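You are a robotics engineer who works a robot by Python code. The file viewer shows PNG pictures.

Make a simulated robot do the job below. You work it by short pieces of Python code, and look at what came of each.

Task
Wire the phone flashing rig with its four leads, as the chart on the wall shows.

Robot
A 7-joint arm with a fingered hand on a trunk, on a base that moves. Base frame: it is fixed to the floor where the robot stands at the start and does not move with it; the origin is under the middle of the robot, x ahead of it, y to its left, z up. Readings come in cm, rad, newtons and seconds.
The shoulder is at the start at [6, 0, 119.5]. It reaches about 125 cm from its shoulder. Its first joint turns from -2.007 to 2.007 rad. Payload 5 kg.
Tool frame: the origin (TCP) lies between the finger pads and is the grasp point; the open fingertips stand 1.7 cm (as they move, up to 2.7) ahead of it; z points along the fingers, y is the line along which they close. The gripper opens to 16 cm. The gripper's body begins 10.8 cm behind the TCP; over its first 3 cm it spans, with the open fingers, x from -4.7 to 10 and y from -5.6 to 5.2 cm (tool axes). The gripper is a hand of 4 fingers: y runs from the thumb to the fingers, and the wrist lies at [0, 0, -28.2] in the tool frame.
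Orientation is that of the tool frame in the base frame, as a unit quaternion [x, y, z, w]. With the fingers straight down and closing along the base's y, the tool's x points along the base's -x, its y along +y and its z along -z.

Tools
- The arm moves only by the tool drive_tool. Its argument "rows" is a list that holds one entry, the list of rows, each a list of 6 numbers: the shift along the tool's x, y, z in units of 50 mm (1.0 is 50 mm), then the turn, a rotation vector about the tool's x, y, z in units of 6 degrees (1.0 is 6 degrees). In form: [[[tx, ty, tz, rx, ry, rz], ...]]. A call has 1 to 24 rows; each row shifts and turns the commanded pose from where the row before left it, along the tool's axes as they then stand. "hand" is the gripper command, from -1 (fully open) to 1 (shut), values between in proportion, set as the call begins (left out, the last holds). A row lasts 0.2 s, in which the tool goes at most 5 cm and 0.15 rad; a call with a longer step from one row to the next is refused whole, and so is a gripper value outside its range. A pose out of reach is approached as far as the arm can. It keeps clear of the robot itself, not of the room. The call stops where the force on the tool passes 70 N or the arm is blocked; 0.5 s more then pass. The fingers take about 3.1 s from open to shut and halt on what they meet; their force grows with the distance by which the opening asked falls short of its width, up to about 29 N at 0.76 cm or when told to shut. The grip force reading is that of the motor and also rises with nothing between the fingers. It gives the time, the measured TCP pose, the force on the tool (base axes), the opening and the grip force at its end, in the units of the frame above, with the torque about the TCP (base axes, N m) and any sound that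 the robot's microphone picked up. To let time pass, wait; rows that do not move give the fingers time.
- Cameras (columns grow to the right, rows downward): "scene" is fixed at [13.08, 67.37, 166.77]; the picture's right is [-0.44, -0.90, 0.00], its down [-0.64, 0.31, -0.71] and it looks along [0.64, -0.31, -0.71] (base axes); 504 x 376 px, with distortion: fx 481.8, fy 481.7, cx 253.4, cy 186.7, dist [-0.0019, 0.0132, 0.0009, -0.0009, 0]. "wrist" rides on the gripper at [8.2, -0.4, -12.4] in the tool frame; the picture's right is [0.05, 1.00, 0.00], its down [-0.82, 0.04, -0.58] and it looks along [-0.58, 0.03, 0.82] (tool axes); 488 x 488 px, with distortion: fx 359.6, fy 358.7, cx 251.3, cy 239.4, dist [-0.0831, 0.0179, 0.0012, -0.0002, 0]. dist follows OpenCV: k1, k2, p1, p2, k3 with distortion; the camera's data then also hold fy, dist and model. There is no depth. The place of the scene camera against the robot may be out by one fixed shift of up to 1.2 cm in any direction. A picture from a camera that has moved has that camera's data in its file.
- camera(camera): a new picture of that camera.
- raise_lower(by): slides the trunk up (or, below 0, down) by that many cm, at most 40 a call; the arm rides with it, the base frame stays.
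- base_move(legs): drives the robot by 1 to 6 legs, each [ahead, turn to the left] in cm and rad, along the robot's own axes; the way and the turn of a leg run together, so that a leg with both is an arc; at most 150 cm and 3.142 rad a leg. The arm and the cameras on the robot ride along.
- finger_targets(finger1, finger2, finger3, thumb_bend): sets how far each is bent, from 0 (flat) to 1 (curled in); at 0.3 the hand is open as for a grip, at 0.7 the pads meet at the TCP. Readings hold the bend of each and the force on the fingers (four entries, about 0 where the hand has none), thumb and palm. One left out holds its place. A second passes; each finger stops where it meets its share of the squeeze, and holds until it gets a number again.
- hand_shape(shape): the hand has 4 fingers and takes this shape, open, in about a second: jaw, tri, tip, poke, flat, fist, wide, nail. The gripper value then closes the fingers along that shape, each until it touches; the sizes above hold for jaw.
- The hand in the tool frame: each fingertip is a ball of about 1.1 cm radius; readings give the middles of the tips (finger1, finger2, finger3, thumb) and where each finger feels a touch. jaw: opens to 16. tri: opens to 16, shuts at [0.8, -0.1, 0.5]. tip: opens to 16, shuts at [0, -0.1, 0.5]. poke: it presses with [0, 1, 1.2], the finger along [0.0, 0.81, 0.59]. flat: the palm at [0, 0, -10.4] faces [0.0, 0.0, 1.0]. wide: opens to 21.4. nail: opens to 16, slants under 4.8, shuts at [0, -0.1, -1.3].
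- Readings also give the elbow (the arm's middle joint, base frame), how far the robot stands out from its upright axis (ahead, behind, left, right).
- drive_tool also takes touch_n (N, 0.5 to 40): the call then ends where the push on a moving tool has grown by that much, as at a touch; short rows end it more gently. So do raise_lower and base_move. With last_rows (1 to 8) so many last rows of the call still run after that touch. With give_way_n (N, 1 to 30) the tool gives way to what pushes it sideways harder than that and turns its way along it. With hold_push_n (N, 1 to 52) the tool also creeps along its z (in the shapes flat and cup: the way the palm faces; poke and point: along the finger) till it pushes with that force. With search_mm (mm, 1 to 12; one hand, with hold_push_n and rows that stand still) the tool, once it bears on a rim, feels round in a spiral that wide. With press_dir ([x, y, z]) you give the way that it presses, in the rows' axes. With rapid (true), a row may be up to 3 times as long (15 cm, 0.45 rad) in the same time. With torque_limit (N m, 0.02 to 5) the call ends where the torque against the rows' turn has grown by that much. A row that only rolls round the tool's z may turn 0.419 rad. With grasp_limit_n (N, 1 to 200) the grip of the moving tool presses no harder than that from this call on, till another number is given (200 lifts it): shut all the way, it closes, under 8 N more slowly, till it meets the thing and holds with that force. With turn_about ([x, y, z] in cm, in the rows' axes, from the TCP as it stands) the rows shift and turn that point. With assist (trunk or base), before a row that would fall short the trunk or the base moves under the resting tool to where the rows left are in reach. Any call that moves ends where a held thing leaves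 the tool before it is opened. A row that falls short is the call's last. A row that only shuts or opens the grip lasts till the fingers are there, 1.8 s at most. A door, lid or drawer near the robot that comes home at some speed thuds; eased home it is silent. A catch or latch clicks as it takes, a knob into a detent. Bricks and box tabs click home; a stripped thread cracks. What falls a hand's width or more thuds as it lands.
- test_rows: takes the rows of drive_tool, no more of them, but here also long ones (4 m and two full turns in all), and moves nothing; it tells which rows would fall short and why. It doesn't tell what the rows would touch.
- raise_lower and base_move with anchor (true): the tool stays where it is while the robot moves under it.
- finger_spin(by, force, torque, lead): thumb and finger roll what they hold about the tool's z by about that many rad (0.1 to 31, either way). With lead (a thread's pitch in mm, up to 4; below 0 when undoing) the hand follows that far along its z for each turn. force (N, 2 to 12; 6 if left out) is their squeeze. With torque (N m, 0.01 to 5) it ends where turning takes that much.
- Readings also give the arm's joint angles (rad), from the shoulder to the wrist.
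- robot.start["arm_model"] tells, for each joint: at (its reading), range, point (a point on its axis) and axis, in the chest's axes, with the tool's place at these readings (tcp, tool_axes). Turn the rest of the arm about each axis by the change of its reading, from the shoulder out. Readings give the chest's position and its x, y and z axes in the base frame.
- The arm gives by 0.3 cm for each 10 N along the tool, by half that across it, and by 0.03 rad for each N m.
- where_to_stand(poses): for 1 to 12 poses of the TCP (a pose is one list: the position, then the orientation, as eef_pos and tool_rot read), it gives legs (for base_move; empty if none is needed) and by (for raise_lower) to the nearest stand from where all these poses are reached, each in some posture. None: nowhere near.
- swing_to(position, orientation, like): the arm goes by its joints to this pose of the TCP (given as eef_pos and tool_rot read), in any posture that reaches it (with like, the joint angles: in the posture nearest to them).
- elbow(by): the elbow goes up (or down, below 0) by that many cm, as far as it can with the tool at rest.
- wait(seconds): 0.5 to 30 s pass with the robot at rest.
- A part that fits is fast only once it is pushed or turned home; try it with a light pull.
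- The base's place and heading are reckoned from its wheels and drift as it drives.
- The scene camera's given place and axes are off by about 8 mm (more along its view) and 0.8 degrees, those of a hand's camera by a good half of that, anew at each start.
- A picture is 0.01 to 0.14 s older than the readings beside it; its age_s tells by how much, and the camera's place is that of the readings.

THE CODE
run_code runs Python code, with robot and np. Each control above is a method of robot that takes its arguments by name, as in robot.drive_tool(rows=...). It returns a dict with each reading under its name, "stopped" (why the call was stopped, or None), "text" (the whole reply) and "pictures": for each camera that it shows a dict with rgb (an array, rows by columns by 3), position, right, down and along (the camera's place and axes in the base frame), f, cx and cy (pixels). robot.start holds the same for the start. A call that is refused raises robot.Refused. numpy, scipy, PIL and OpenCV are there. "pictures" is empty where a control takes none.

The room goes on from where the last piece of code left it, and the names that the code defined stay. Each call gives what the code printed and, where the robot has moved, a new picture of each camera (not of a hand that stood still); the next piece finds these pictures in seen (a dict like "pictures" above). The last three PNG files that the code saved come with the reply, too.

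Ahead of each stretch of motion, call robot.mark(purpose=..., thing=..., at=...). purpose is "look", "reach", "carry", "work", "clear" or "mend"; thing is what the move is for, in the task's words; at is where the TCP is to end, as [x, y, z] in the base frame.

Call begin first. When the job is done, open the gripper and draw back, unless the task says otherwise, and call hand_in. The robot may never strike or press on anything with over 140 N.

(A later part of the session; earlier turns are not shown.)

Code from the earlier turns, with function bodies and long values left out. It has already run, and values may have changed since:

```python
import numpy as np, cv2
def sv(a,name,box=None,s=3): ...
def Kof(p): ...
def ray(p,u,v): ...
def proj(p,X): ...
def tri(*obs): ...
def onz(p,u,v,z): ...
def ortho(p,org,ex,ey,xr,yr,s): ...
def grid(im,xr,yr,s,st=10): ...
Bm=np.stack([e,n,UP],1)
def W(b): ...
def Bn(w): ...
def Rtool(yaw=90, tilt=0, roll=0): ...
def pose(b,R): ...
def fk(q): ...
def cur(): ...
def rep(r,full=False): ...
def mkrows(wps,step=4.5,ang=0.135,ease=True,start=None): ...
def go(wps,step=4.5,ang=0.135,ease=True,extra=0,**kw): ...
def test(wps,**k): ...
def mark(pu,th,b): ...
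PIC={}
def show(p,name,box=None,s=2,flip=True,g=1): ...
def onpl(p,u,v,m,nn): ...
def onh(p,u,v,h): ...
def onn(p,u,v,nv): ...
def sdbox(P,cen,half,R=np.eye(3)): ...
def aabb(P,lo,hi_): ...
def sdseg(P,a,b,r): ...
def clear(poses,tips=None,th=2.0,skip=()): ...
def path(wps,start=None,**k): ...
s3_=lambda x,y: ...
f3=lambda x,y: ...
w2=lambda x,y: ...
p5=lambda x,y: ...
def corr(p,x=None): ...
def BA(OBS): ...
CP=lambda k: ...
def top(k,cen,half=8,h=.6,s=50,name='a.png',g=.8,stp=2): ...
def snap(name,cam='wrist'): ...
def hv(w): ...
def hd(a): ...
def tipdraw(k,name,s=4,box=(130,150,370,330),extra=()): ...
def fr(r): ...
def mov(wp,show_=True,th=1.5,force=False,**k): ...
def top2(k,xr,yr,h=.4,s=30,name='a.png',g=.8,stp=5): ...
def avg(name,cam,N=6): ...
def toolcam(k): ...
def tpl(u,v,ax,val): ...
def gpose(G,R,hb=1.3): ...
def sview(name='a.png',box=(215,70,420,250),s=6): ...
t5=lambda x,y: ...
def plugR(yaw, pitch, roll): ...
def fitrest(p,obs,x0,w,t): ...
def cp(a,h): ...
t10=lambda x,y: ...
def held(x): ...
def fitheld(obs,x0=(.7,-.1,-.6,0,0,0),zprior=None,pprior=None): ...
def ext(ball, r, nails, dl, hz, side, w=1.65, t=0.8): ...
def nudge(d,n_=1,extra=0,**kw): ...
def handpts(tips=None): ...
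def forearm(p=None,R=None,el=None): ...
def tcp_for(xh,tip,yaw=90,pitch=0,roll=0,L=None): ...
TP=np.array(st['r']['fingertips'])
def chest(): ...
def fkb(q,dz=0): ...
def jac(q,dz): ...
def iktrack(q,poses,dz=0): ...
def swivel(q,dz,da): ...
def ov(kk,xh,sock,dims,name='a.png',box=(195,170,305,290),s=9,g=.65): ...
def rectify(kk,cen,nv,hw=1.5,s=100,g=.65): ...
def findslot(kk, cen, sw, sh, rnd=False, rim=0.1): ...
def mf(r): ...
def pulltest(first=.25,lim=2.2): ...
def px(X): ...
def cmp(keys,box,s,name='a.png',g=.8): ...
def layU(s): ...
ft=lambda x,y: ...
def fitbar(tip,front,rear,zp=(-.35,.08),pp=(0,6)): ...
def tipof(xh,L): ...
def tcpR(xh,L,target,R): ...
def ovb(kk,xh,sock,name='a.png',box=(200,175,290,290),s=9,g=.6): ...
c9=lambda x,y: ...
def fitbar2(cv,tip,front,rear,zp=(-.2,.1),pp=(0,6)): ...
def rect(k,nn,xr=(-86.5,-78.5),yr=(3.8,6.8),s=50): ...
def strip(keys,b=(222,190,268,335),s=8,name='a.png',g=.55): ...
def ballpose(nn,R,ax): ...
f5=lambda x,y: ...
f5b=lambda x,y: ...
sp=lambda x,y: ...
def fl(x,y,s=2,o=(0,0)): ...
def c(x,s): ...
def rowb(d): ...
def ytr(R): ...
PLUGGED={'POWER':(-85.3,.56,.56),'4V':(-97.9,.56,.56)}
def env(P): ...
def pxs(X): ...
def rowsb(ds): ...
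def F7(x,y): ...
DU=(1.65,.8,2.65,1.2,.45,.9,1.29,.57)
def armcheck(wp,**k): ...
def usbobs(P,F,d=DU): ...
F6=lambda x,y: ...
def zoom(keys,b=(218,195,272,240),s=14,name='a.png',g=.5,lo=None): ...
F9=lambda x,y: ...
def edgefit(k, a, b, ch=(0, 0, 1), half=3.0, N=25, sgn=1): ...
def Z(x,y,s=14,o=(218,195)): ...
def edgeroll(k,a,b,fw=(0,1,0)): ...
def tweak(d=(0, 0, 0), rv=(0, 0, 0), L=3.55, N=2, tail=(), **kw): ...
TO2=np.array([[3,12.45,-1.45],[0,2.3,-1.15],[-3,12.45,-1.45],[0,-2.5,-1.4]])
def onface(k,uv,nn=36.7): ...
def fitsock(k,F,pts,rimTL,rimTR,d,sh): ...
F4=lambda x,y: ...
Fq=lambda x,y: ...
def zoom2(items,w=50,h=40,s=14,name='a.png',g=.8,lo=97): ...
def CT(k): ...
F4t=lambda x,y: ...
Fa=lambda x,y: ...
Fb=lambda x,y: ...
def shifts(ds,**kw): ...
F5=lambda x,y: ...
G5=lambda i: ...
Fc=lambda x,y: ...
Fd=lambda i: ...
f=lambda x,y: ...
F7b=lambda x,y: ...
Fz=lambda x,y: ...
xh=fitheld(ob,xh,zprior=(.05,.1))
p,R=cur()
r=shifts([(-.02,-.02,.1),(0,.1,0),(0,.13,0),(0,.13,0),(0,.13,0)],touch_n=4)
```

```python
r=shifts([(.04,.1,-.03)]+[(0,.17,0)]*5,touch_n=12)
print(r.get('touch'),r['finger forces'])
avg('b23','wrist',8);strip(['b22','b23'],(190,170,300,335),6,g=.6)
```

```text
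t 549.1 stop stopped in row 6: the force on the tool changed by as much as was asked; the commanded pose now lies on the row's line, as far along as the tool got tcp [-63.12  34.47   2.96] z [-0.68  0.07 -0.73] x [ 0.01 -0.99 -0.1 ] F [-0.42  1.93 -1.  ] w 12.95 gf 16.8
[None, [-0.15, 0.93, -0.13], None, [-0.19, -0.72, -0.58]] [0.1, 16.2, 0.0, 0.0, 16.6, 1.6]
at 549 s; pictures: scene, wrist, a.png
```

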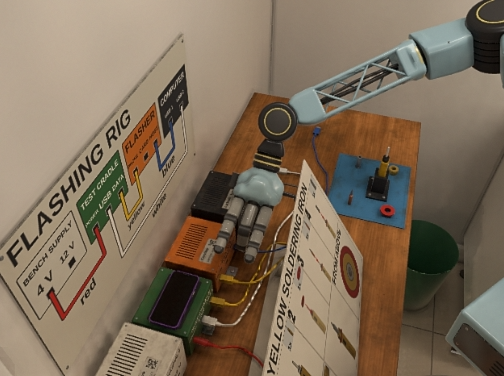

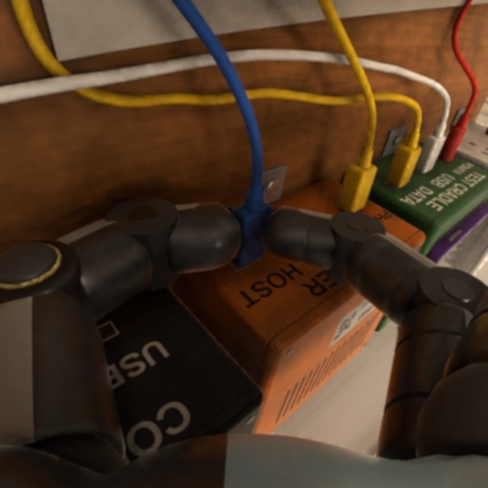

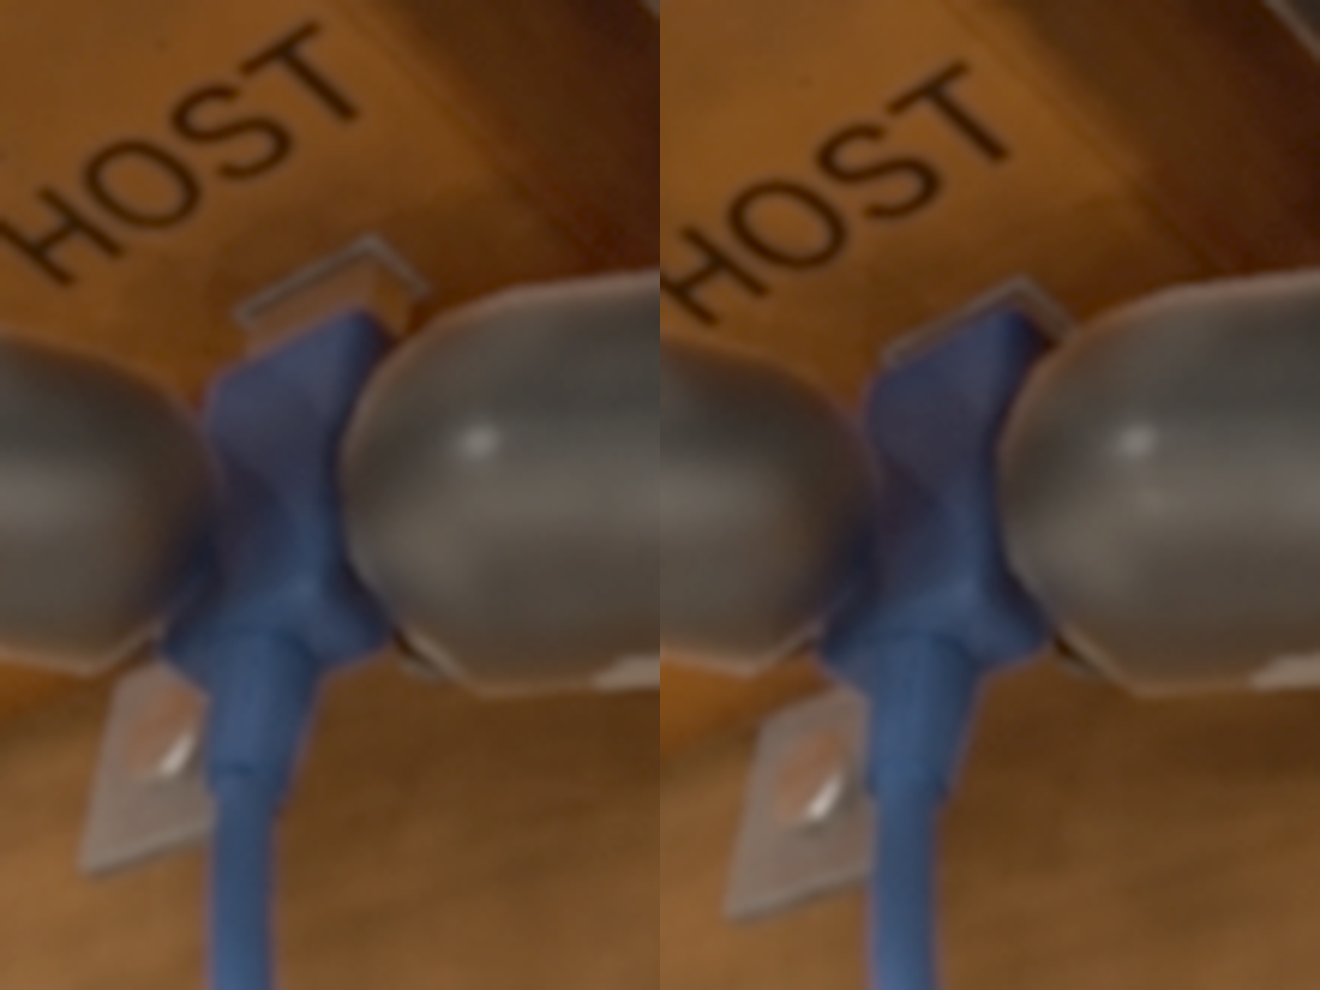

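```python
r=tweak((0,0,.02),(.7,-2.6,0),L=3.0,N=2,tail=[(0,.15,0)]*4,touch_n=12)
print(r.get('touch'),r['finger forces'],ytr(cur()[1]))
avg('b24','wrist',8);strip(['b23','b24'],(190,170,300,335),6,g=.6)
```

```text
t 550.7 stop None tcp [-63.05  34.63   2.94] z [-0.65  0.07 -0.76] x [ 0.02 -0.99 -0.11] F [ 2.18 -7.8  -2.7 ] w 12.96 gf 16.4
heard snap
[None, [-0.06, 0.9, -0.1], None, [-0.33, -0.69, -0.64]] [0.0, 15.7, 0.1, 0.0, 17.2, 0.0] [96.25  8.08 39.94]
at 551 s; pictures: scene, wrist, a.png
```

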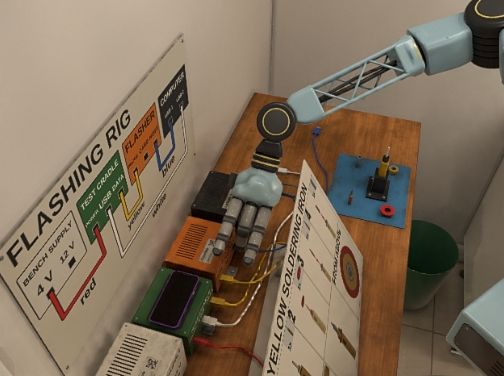

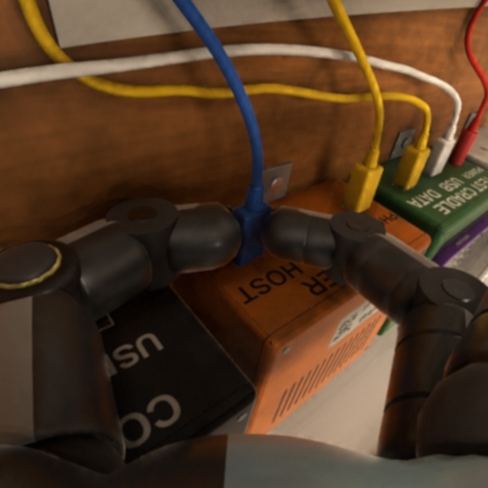

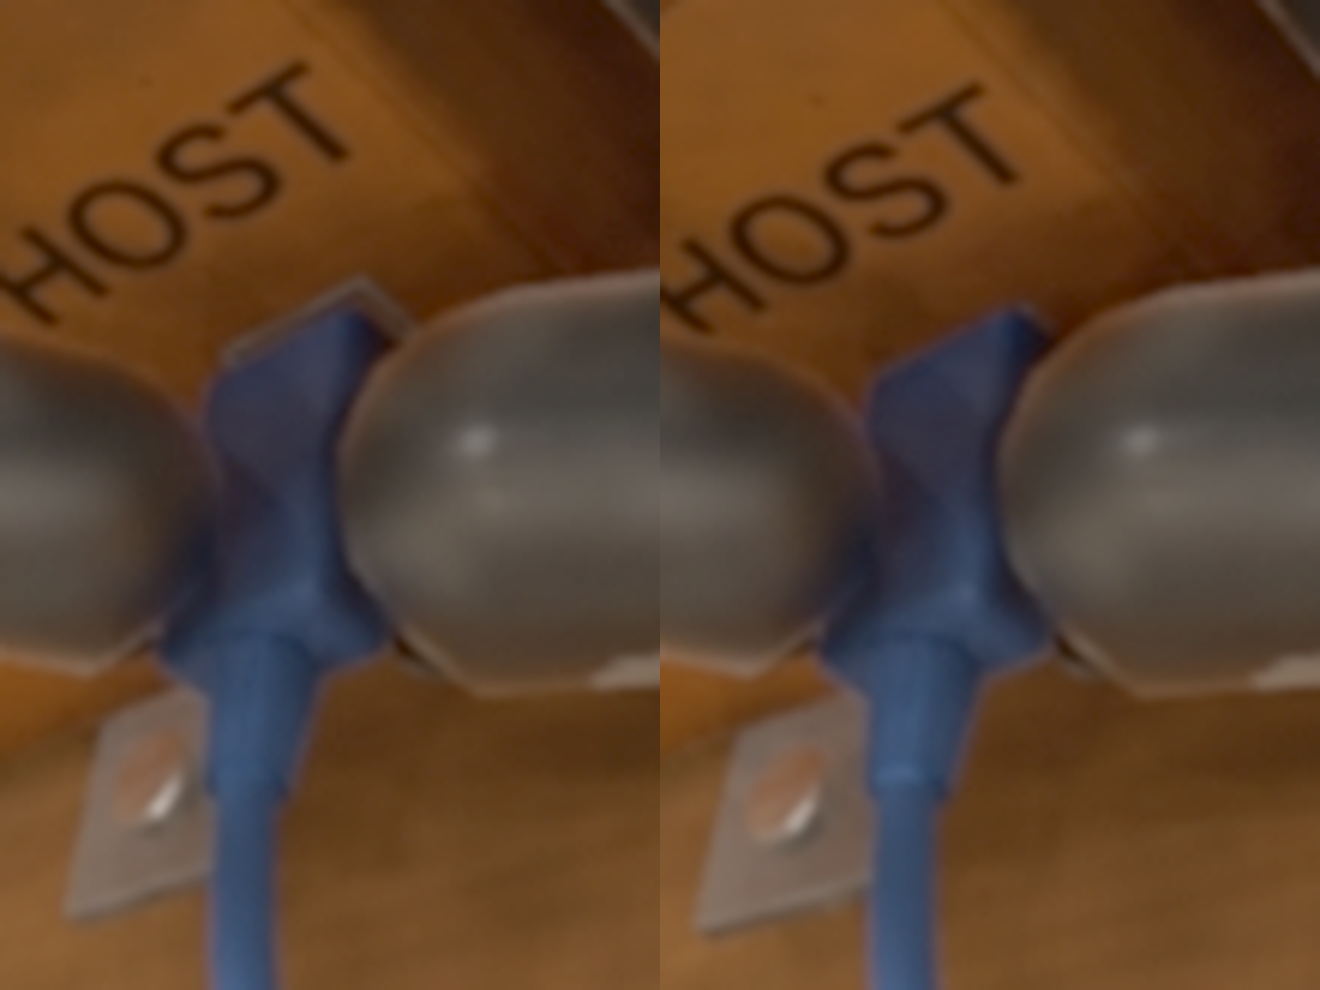

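```python
PLUGGED['HOST']=(-62.85,.83,.4)
mark('work','light pull on the blue plug in HOST',cur()[0]+[0,-.35,0])
r=shifts([(.03,-.16,-.03),(.02,-.16,-.03),(0,0,0),(0,0,0)]);print(mf(r))
for _ in range(3):
    if mf(r)[1]>1.7: break
    r=nudge([0,-.09,0],1,extra=2);print(mf(r))
avg('b25','wrist',8);strip(['b24','b25'],(190,170,300,335),6,g=.6)
```

```text
t 551.6 stop None tcp [-63.05  34.63   2.94] z [-0.65  0.07 -0.76] x [ 0.02 -0.99 -0.11] F [-0.72  1.51 -2.6 ] w 12.96 gf 16.8
[ 0.08  1.23 -2.87]
t 552.3 stop None tcp [-63.05  34.63   2.94] z [-0.65  0.07 -0.76] x [ 0.02 -0.99 -0.11] F [-0.54  2.5  -2.1 ] w 12.96 gf 16.8
[-0.35  2.78 -2.57]
at 552 s; pictures: scene, wrist, a.png
```

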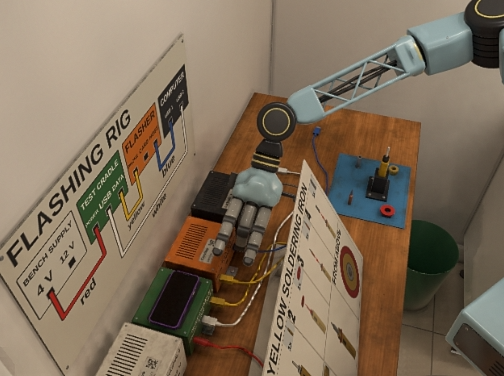

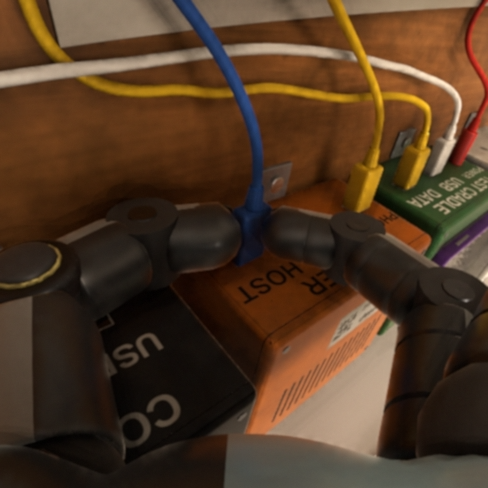

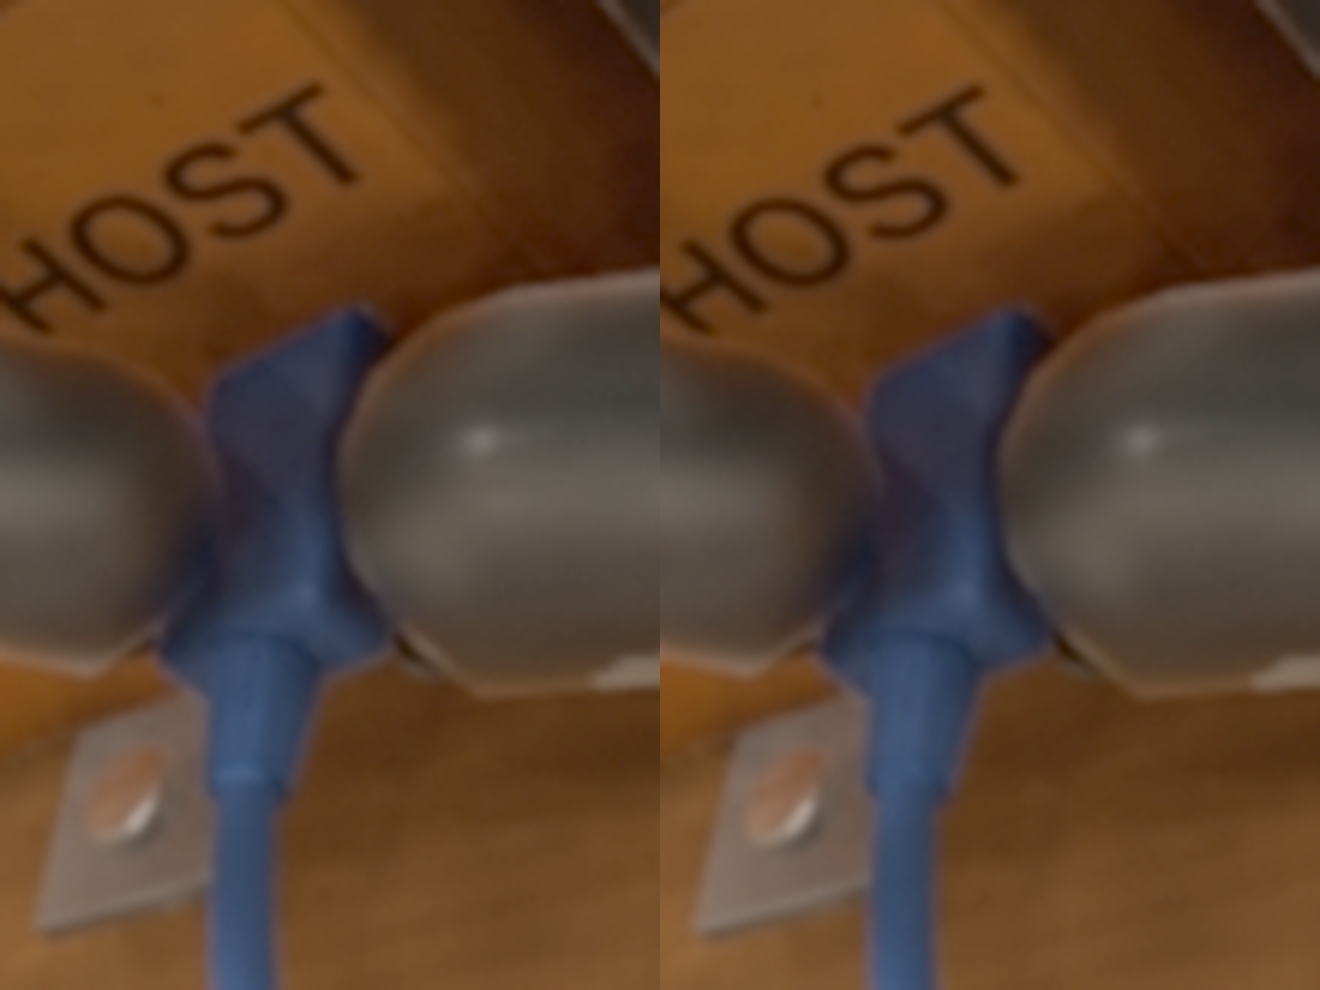

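```python
avg('s_b25','scene',8);sv(PIC['s_b25']['rgb'],'b.png',(270,105,380,215),9)
top('s_b25',(-24,26),half=16,h=.5,s=30,name='a.png',stp=2)
```

```text
at 552 s; pictures: b.png, a.png
```

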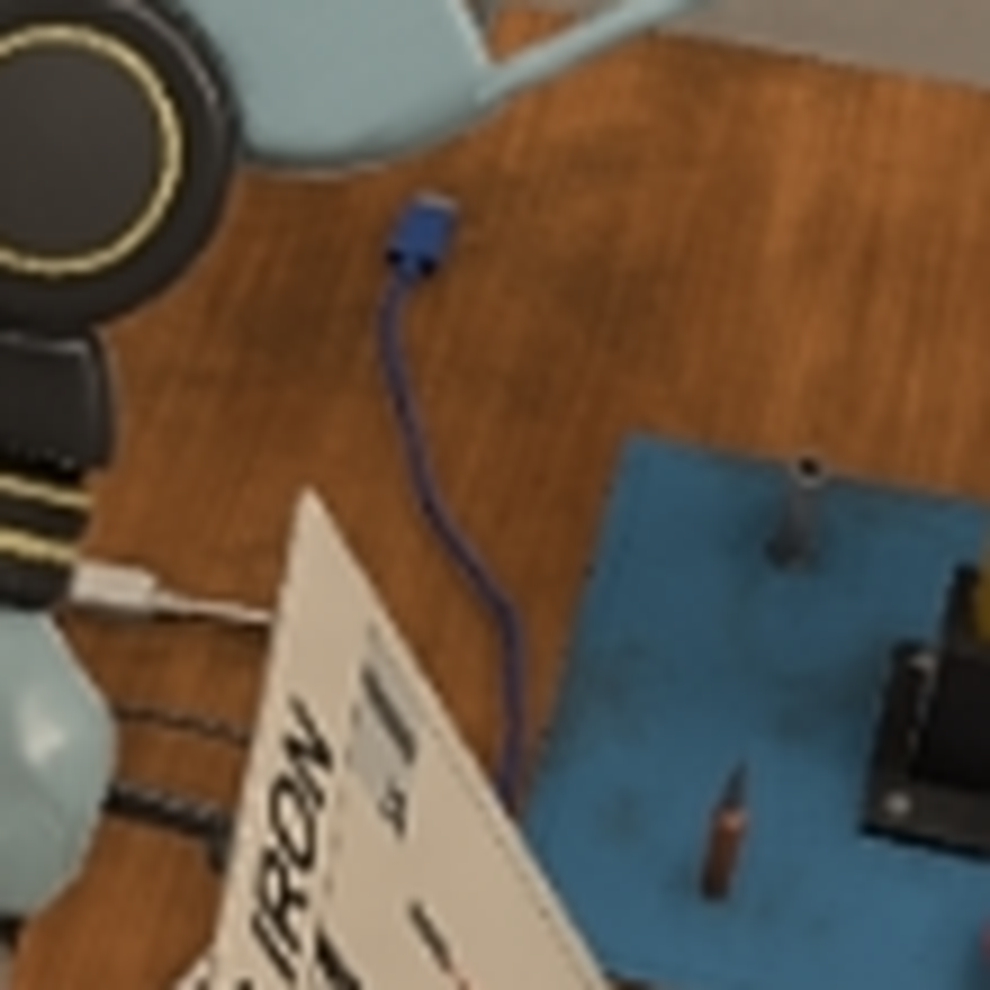

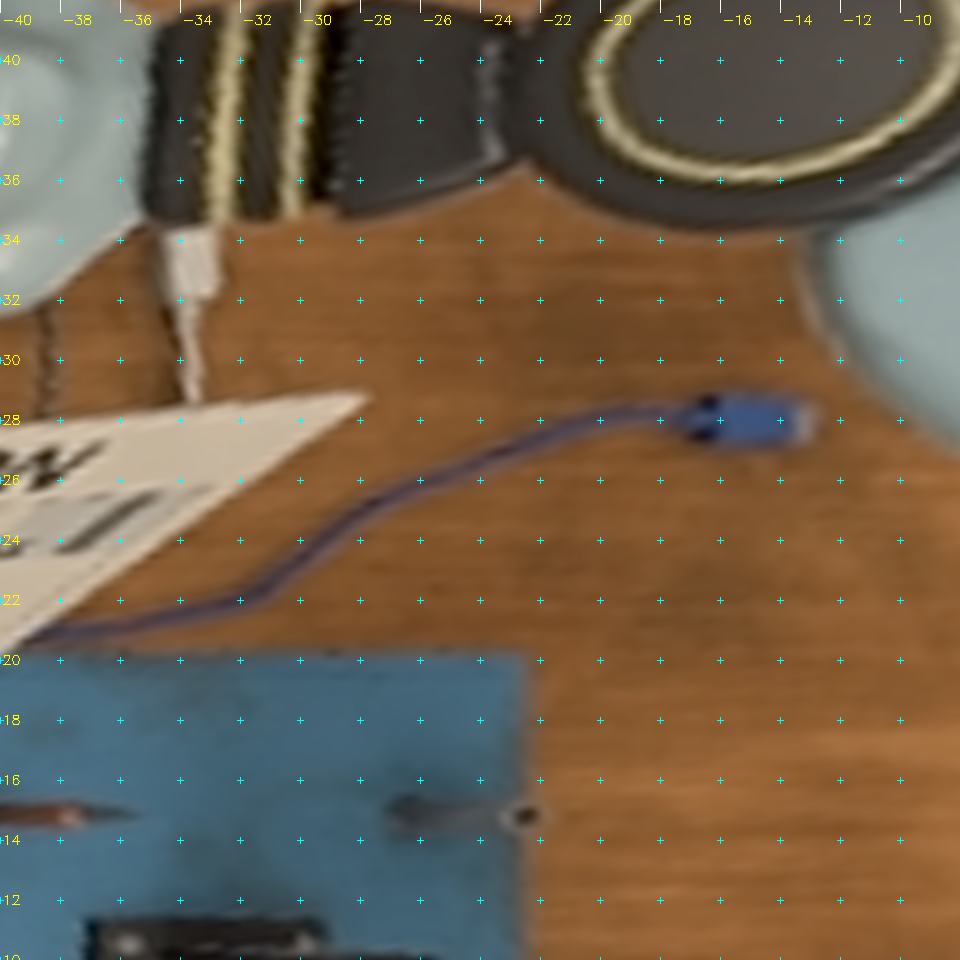

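```python
p,R=cur();zb=(Bm.T@R)[:,2]
G=np.array([-16.0,28.05]);Rg=Rtool(-3,8,9);pg=gpose(G,Rg,1.45)
wp=[(p-1.8*zb+[0,-.15,0],R),(p-4.5*zb+[0,-.3,1.],Rtool(95,4,35)),(np.array([-52,34,11.]),Rtool(85,0,22)),(np.array([-38,33,14.]),Rtool(55,0,12)),(np.array([-22,29.5,10.]),Rtool(10,5,9)),(pg+[0,0,2.6],Rg)]
print(pg,clear(path(wp),tips=TO2),armcheck(wp))
print(robot.test_rows(rows=[mkrows(wp+[(pg,Rg)],step=6,ang=.25)])['text'])
```

```text
[-15.8   28.39   0.2 ] {'flasher': (0.76, 'th', 0), 'computer': (0.19, 'palm', 0), 'table': (0.28, 'th', 0), 'pHOST': (0.58, 'th', 0)} ([7.1, 8.2, 9.9, 12.5, 14.9, 17.2, 19.3, 21.2, 22.6, 23.9, 25.0, 25.9, 26.6, 27.3, 28.1, 28.7, 28.9, 29.2], array([ 0.51,  1.03,  0.56,  1.61, -0.94,  0.55, -0.05]), array([-31.6,  -6.8,  62.6]))
every row is in reach
fingertips at the last pose, as now bent (base frame): [[109.0, 14.8, 83.4], [103.3, 5.0, 81.5], [113.0, 10.5, 84.2], [101.1, 2.9, 81.5]]
at 552 s; pictures: scene, wrist
```

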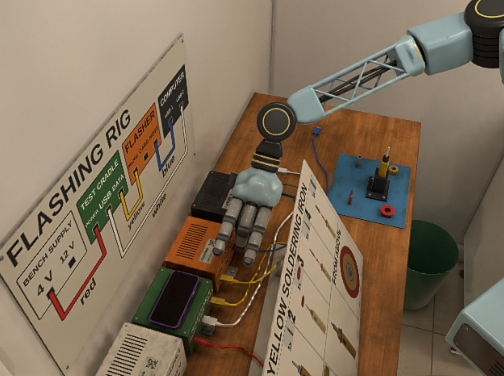

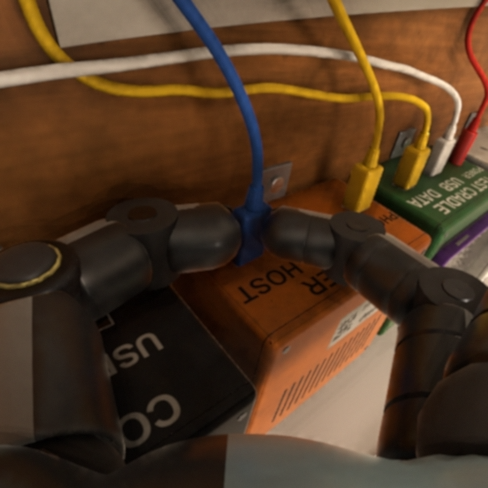

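```python
mark('clear','blue lead',wp[1][0])
r=shifts([(0,.08,0),(0,0,0),(0,0,0),(0,0,0)],hand=hv(2.4));print(r['fingertips'],r['finger forces'])
if 1.9<r['grip_width']<3.2:
    r=go(wp[:2],step=1.5,ang=.08,touch_n=5)
    avg('b26','wrist',4)
    if not r['stopped']:
        mark('reach','blue lead, other end',wp[-1][0])
        r=go(wp[2:],hand=hv(2.6))
        avg('c1','wrist',6)
show(PIC['b26'],'b.png',s=2,g=.7);top('c1',G,half=5,h=.8,s=90,stp=1)
```

```text
t 554.3 stop None tcp [-62.98  34.63   2.97] z [-0.65  0.08 -0.76] x [ 0.02 -0.99 -0.11] F [0.36 0.2  0.3 ] w 2.41 gf 0.1
[[2.97, 12.49, -1.48], [0.01, 2.35, -1.21], [-3.02, 12.48, -1.46], [-0.04, -2.53, -1.37]] [0.0, 0.0, 0.0, 0.0, 0.0, 0.0]
t 556.9 stop None tcp [-60.22  34.27   7.5 ] z [-0.57  0.02 -0.82] x [ 0.04 -1.   -0.06] F [ 0.27 -0.29  0.1 ] w 2.44 gf 0.0
t 560.5 stop None tcp [-15.45  28.06   2.82] z [ 0.15  0.15 -0.98] x [-0.99  0.07 -0.14] F [-0.76  0.52 -0.5 ] w 2.58 gf 0.2
at 560 s; pictures: scene, wrist, b.png, a.png
```

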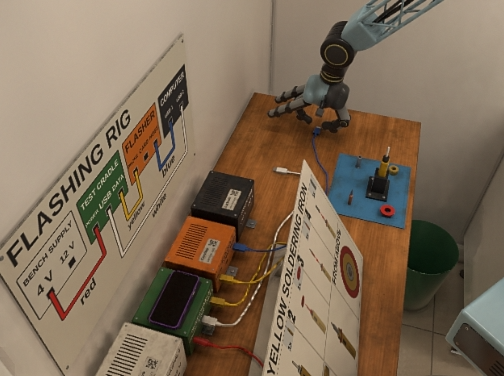

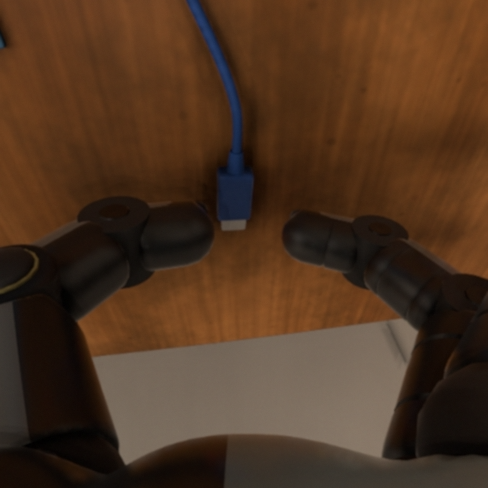

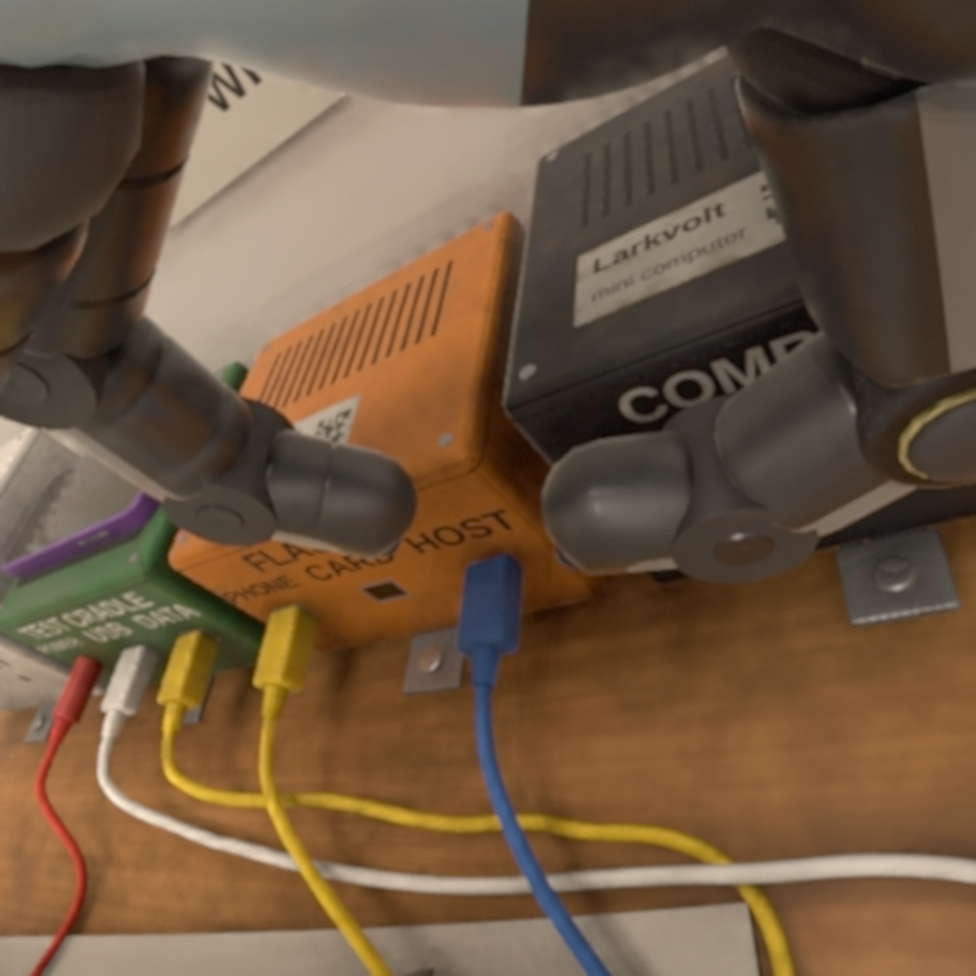

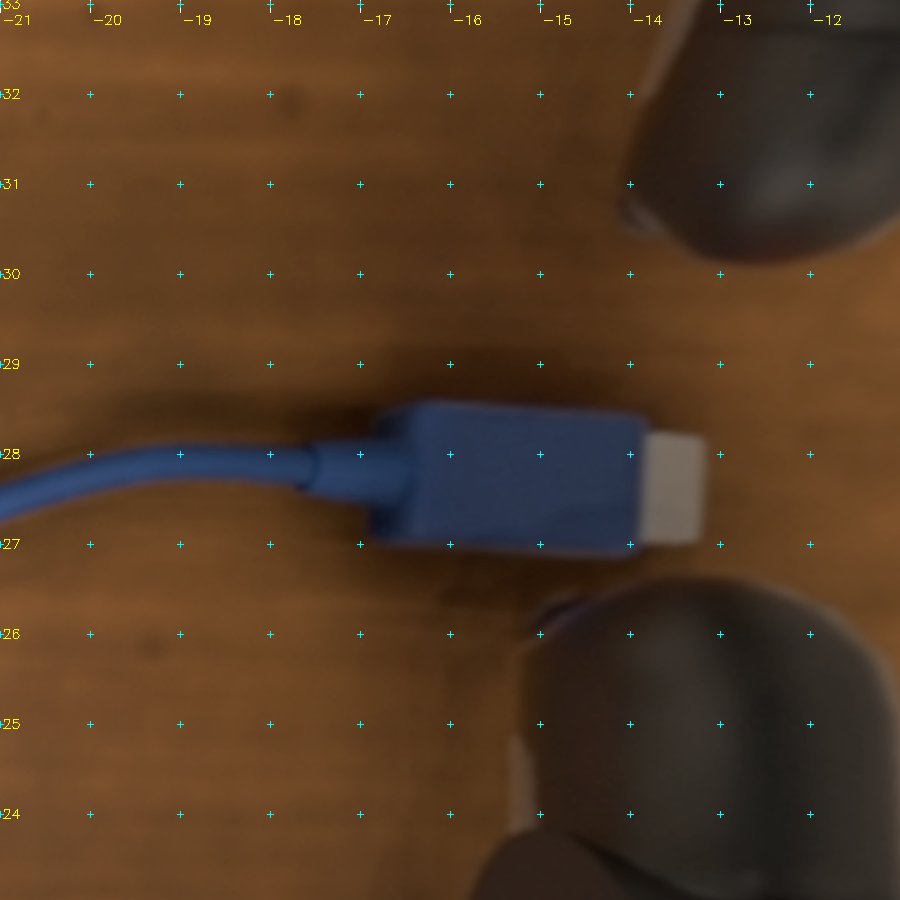

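```python
G=np.array([-15.8,27.77]);Rg=Rtool(-3.5,8,9);pg=gpose(G,Rg,1.45)-[0,.1,0]
mark('reach','blue lead, other end',pg)
r=go([(pg+[0,0,.8],Rg)],step=1.2)
r=nudge([0,0,-1.3],5,touch_n=3);print(r.get('touch'))
avg('c2','wrist',4)
strip(['b2','c2'],(190,170,300,335),6,g=.65)
```

```text
t 561.4 stop None tcp [-15.9   27.98   1.09] z [ 0.15  0.14 -0.98] x [-0.99  0.08 -0.13] F [ 0.07 -0.07 -0.8 ] w 2.58 gf 0.0
t 562.7 stop stopped in row 4: the force on the tool changed by as much as was asked; the commanded pose now lies on the row's line, as far along as the tool got tcp [-15.86  28.14   0.3 ] z [ 0.15  0.14 -0.98] x [-0.99  0.08 -0.14] F [-0.35  0.08  1.5 ] w 2.59 gf 0.0
[None, None, None, [0.74, -2.67, -0.3]]
at 563 s; pictures: scene, wrist, a.png
```

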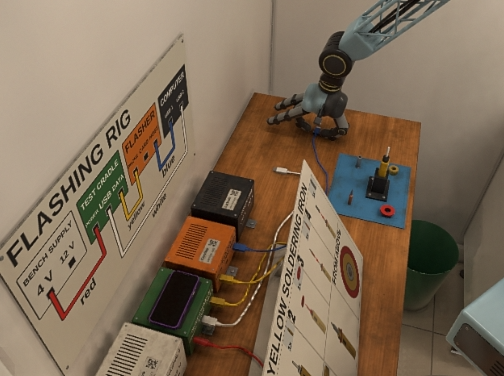

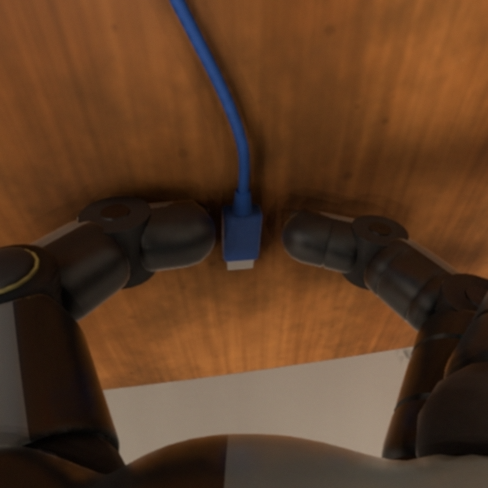

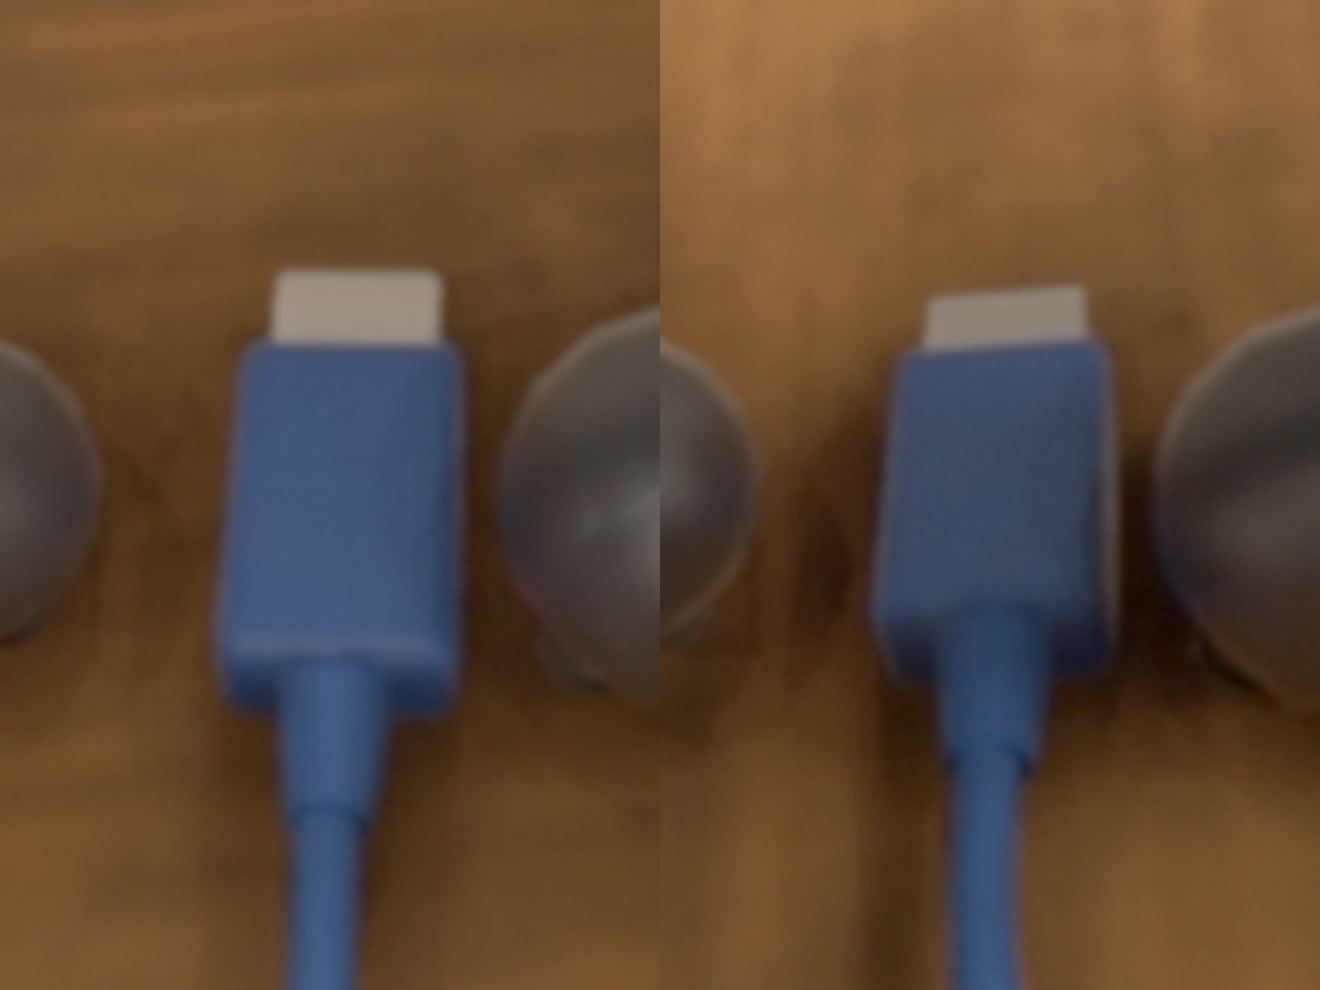

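```python
r=shifts([(0,0,-.12),(0,0,-.1),(0,0,0),(0,0,0)],hand=1,grasp_limit_n=8);print(r.get('touch'),r['fingertips'],r['finger forces'])
avg('c3','wrist',6);strip(['c2','c3'],(190,170,300,335),6,g=.65)
```

```text
t 564.0 stop None tcp [-15.79  28.15   0.1 ] z [ 0.15  0.14 -0.98] x [-0.99  0.08 -0.13] F [-0.   -1.91  0.9 ] w 1.24 gf 6.2
[None, [0.1, 0.59, -0.77], None, [0.27, -1.17, -0.76]] [[3.01, 12.02, -1.16], [-0.01, 1.38, -1.18], [-2.97, 12.07, -1.18], [-0.04, -1.99, -1.54]] [0.1, 3.0, 0.0, 0.0, 4.1, 0.0]
at 564 s; pictures: scene, wrist, a.png
```

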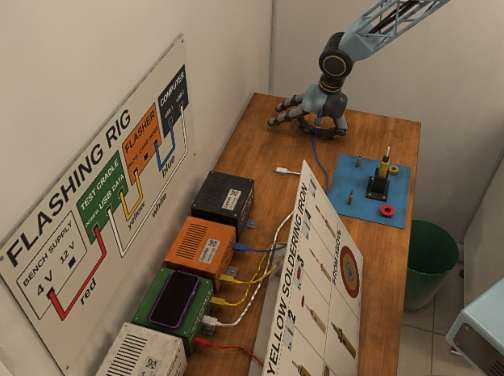

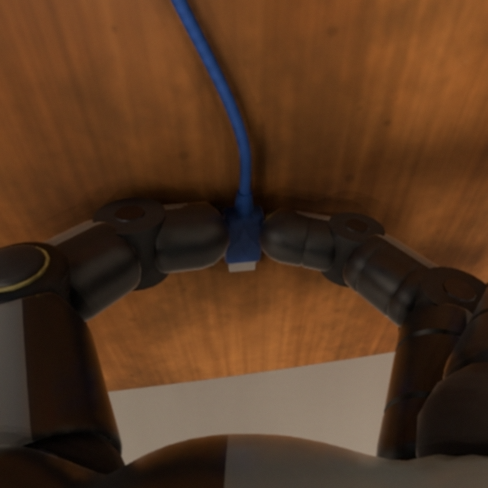

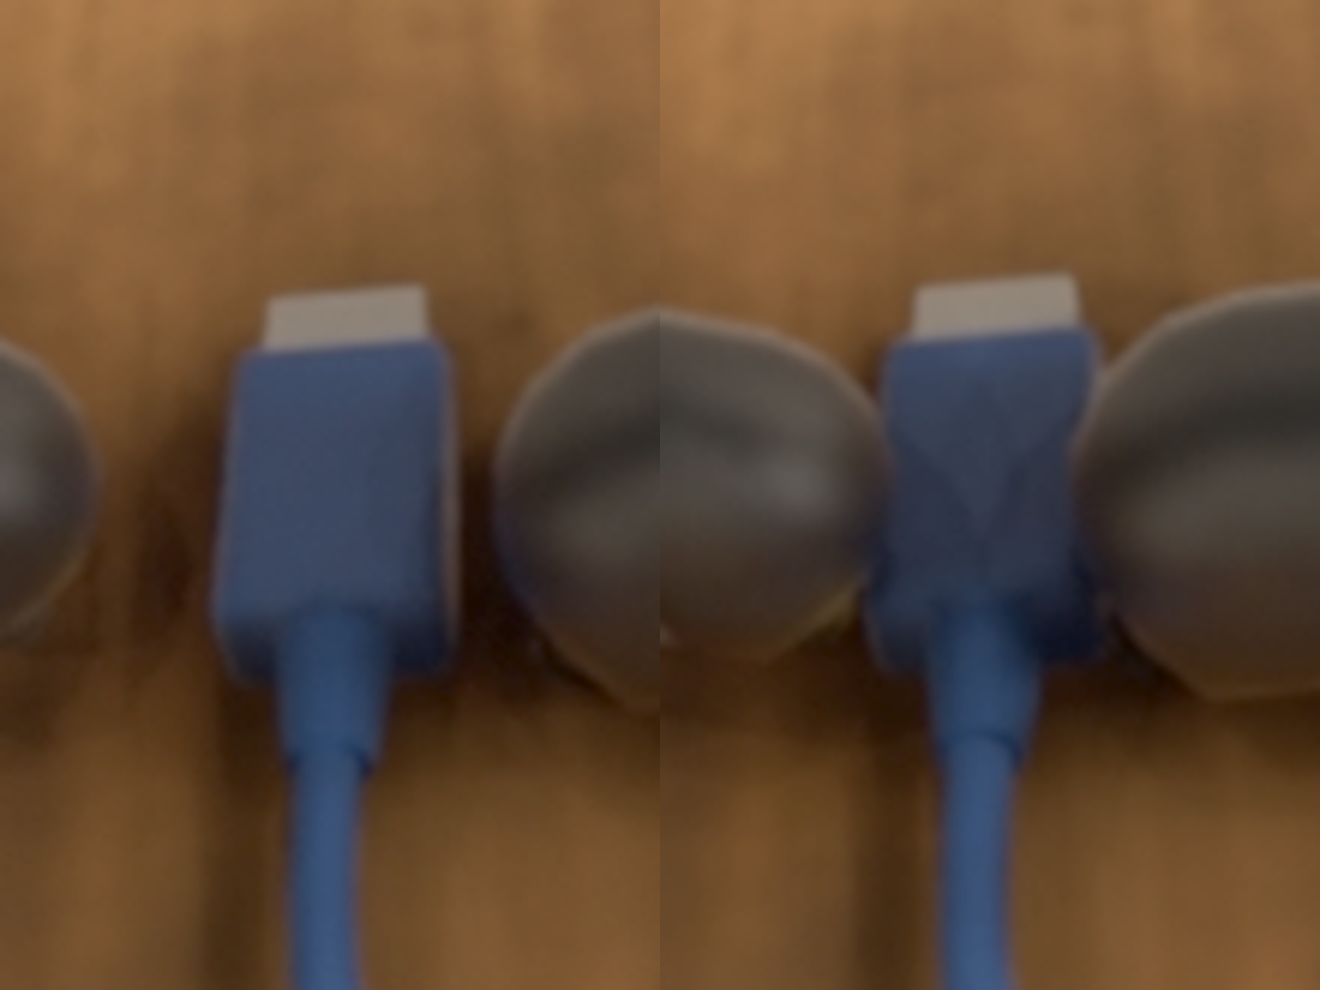

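```python
mark('carry','blue lead to COMPUTER USB 1',np.array([-55.9,33.1,3.1]))
r=shifts([(0,0,0),(0,0,0),(0,0,0),(-.05,0,.4),(-.2,.05,.8),(-.4,.1,1.)],hand=1,grasp_limit_n=12);print(r.get('touch'),r['fingertips'],r['finger forces'])
r=robot.finger_targets(finger1=0,finger3=0);rep(r);print(r.get('touch'),r['fingertips'],r['finger forces'])
avg('c4','wrist',6);strip(['c3','c4'],(190,170,300,335),6,g=.65)
```

```text
t 565.7 stop None tcp [-16.57  28.04   2.43] z [ 0.15  0.14 -0.98] x [-0.99  0.08 -0.13] F [-0.34  0.37 -0.5 ] w 0.79 gf 11.7
[None, [-0.01, 0.55, -0.3], None, [-0.02, -0.96, -0.3]] [[3.04, 10.4, -0.01], [-0.01, 1.38, -1.18], [-2.93, 10.53, -0.04], [0.04, -1.95, -1.35]] [0.0, 7.7, 0.1, 0.1, 7.1, 0.1]
t 566.6 stop None tcp [-16.55  28.04   2.41] z [ 0.15  0.14 -0.98] x [-0.99  0.08 -0.13] F [ 0.35 -0.23  0.1 ] w 12.59 gf 9.9
[None, [0.04, 0.66, -0.26], None, [-0.02, -0.93, -0.2]] [[3.07, 11.9, -0.95], [-0.13, 1.41, -1.14], [-2.95, 11.93, -1.05], [0.04, -1.84, -1.4]] [0.1, 10.1, 0.0, 0.1, 9.4, 0.1]
at 567 s; pictures: scene, wrist, a.png
```

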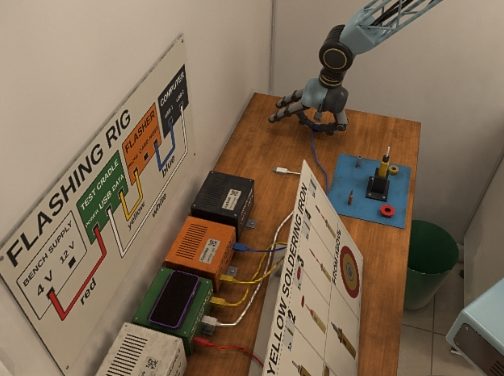

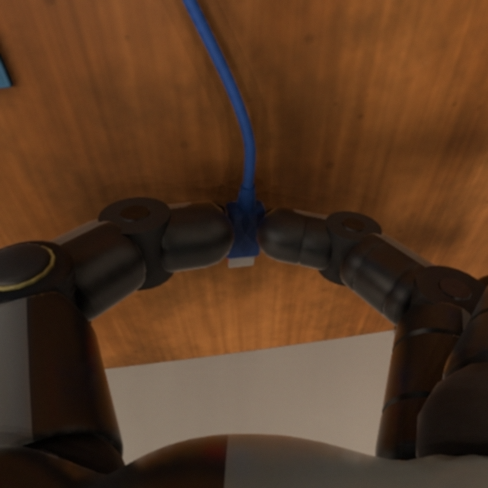

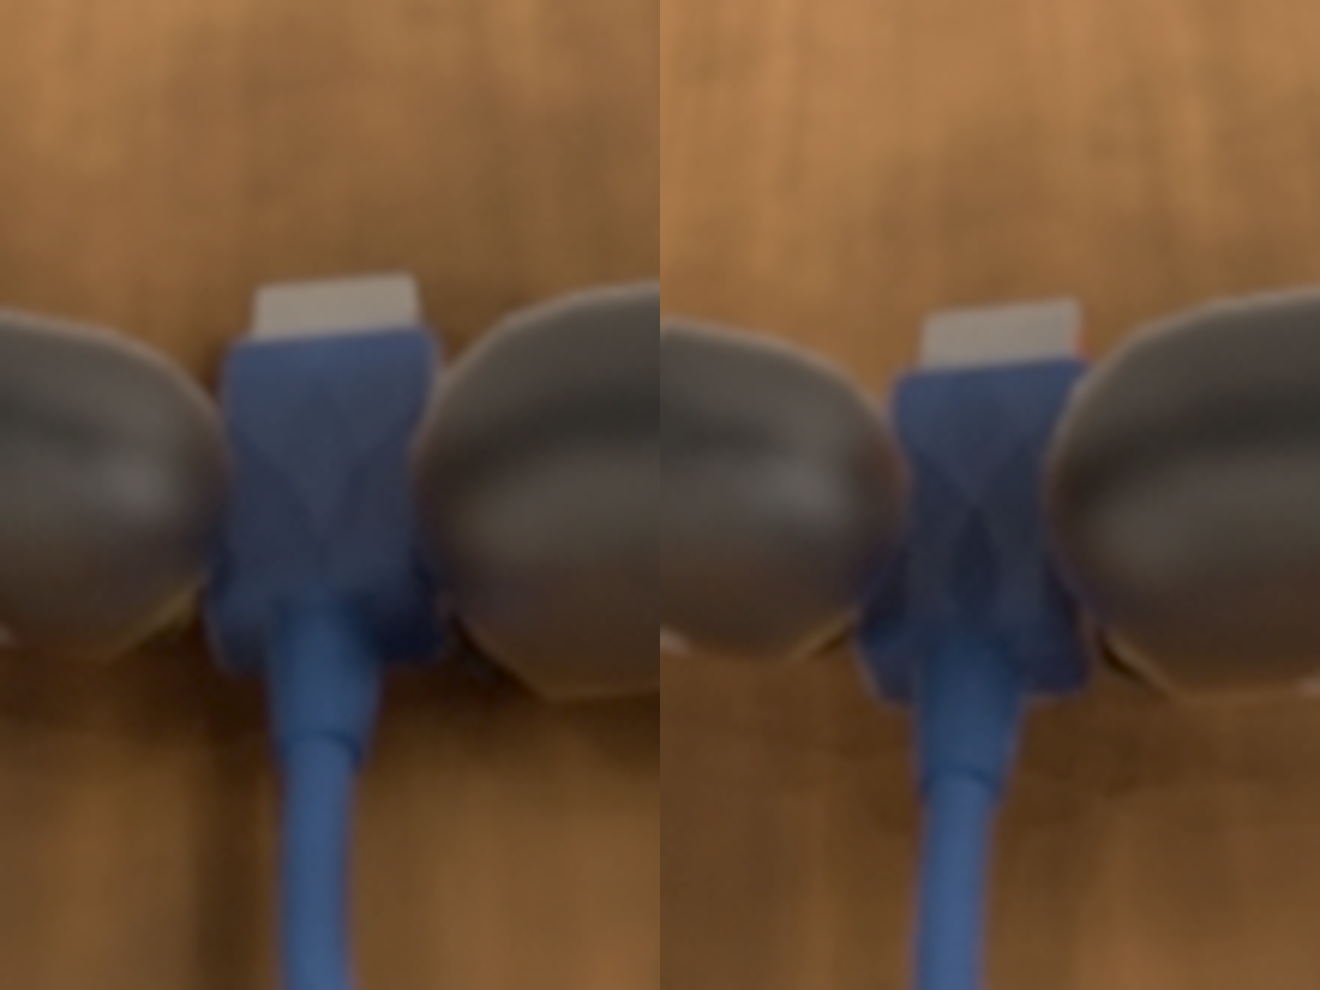

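```python
Pb=dict(tTL=(925,314),tTR=(1078,296),fTL=(892,375),fTR=(1090,356),rTL=(856,628),rBL=(878,703),rBR=(1085,692))
xh=fitheld(usbobs(Pb,F6,DU),(.6,-.1,.1,-2,-8,-10),zprior=(.1,.1));print(tipof(xh,3.55))
X1=np.array([-55.88,36.7,3.07])
pt,Rt=tcp_for(xh,X1+[0,-.7,0],94,0,0,3.55);print(pt,ytr(Rt),[clear([(pt+[0,d,0],Rt)],th=1.2,tips=TP) for d in(0,.7,1.2)])
wp=[(np.array([-19,31,8.]),Rtool(12,5,8)),(np.array([-25,36,15.]),Rtool(45,0,8)),(np.array([-34,38,19.]),Rtool(80,-3,8)),(np.array([-44,37,18.]),Rtool(100,-4,8))]
wp2=[(np.array([-49,34,12.5]),Rtool(104,-3,9)),(np.array([-52,32.9,7.]),Rtool(101,2,10)),(pt+[.5,-.2,1.],Rt),(pt,Rt)]
print(clear(path(wp+wp2,step=3.)),armcheck(wp+wp2,step=3.)[0])
```

```text
held [  0.41  -0.19   0.36  -1.75 -10.25 -11.69] sd [0.06 0.02 0.09 0.45 0.7  1.2 ] rms 1.1164998125673664
[-3.08 -0.3   0.99]
[-55.77  32.79   3.53] [95.76 10.6  11.38] [{}, {'flasher': (0.69, 'f3', 0)}, {'flasher': (0.22, 'f3', 0)}]
{'computer': (1.79, 'th', 61), 'flasher': (1.27, 'f3', 69)} [28.5, 28.8, 29.4, 30.1, 30.6, 31.0, 31.3, 31.5, 31.4, 31.1, 30.7, 30.1, 29.1, 27.4, 25.6, 23.8, 21.8, 19.3, 16.7, 14.0, 11.4, 8.7, 6.0, 4.7]
at 567 s; pictures: none, as the robot has not moved
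```

```python
r=go(wp,step=3.2,ang=.135);print(r.get('touch'),r['fingertips'],r['finger forces'])
avg('c5','wrist',4);strip(['c4','c5'],(190,170,300,335),6,g=.65)
avg('s_c5','scene',4);sv(PIC['s_c5']['rgb'],'b.png',(210,105,420,280),6)
```

```text
t 570.3 stop None tcp [-44.08  37.32  17.81] z [-0.12 -0.09 -0.99] x [ 0.18 -0.98  0.07] F [-0.5  -0.05  0.8 ] w 12.81 gf 9.8
[None, [-0.01, 0.72, -0.23], None, [-0.08, -0.96, -0.18]] [[3.03, 12.19, -1.23], [-0.13, 1.41, -1.14], [-3.02, 12.18, -1.25], [0.04, -1.84, -1.4]] [0.0, 10.1, 0.0, 0.0, 9.2, 0.1]
at 570 s; pictures: scene, wrist, a.png, b.png
```

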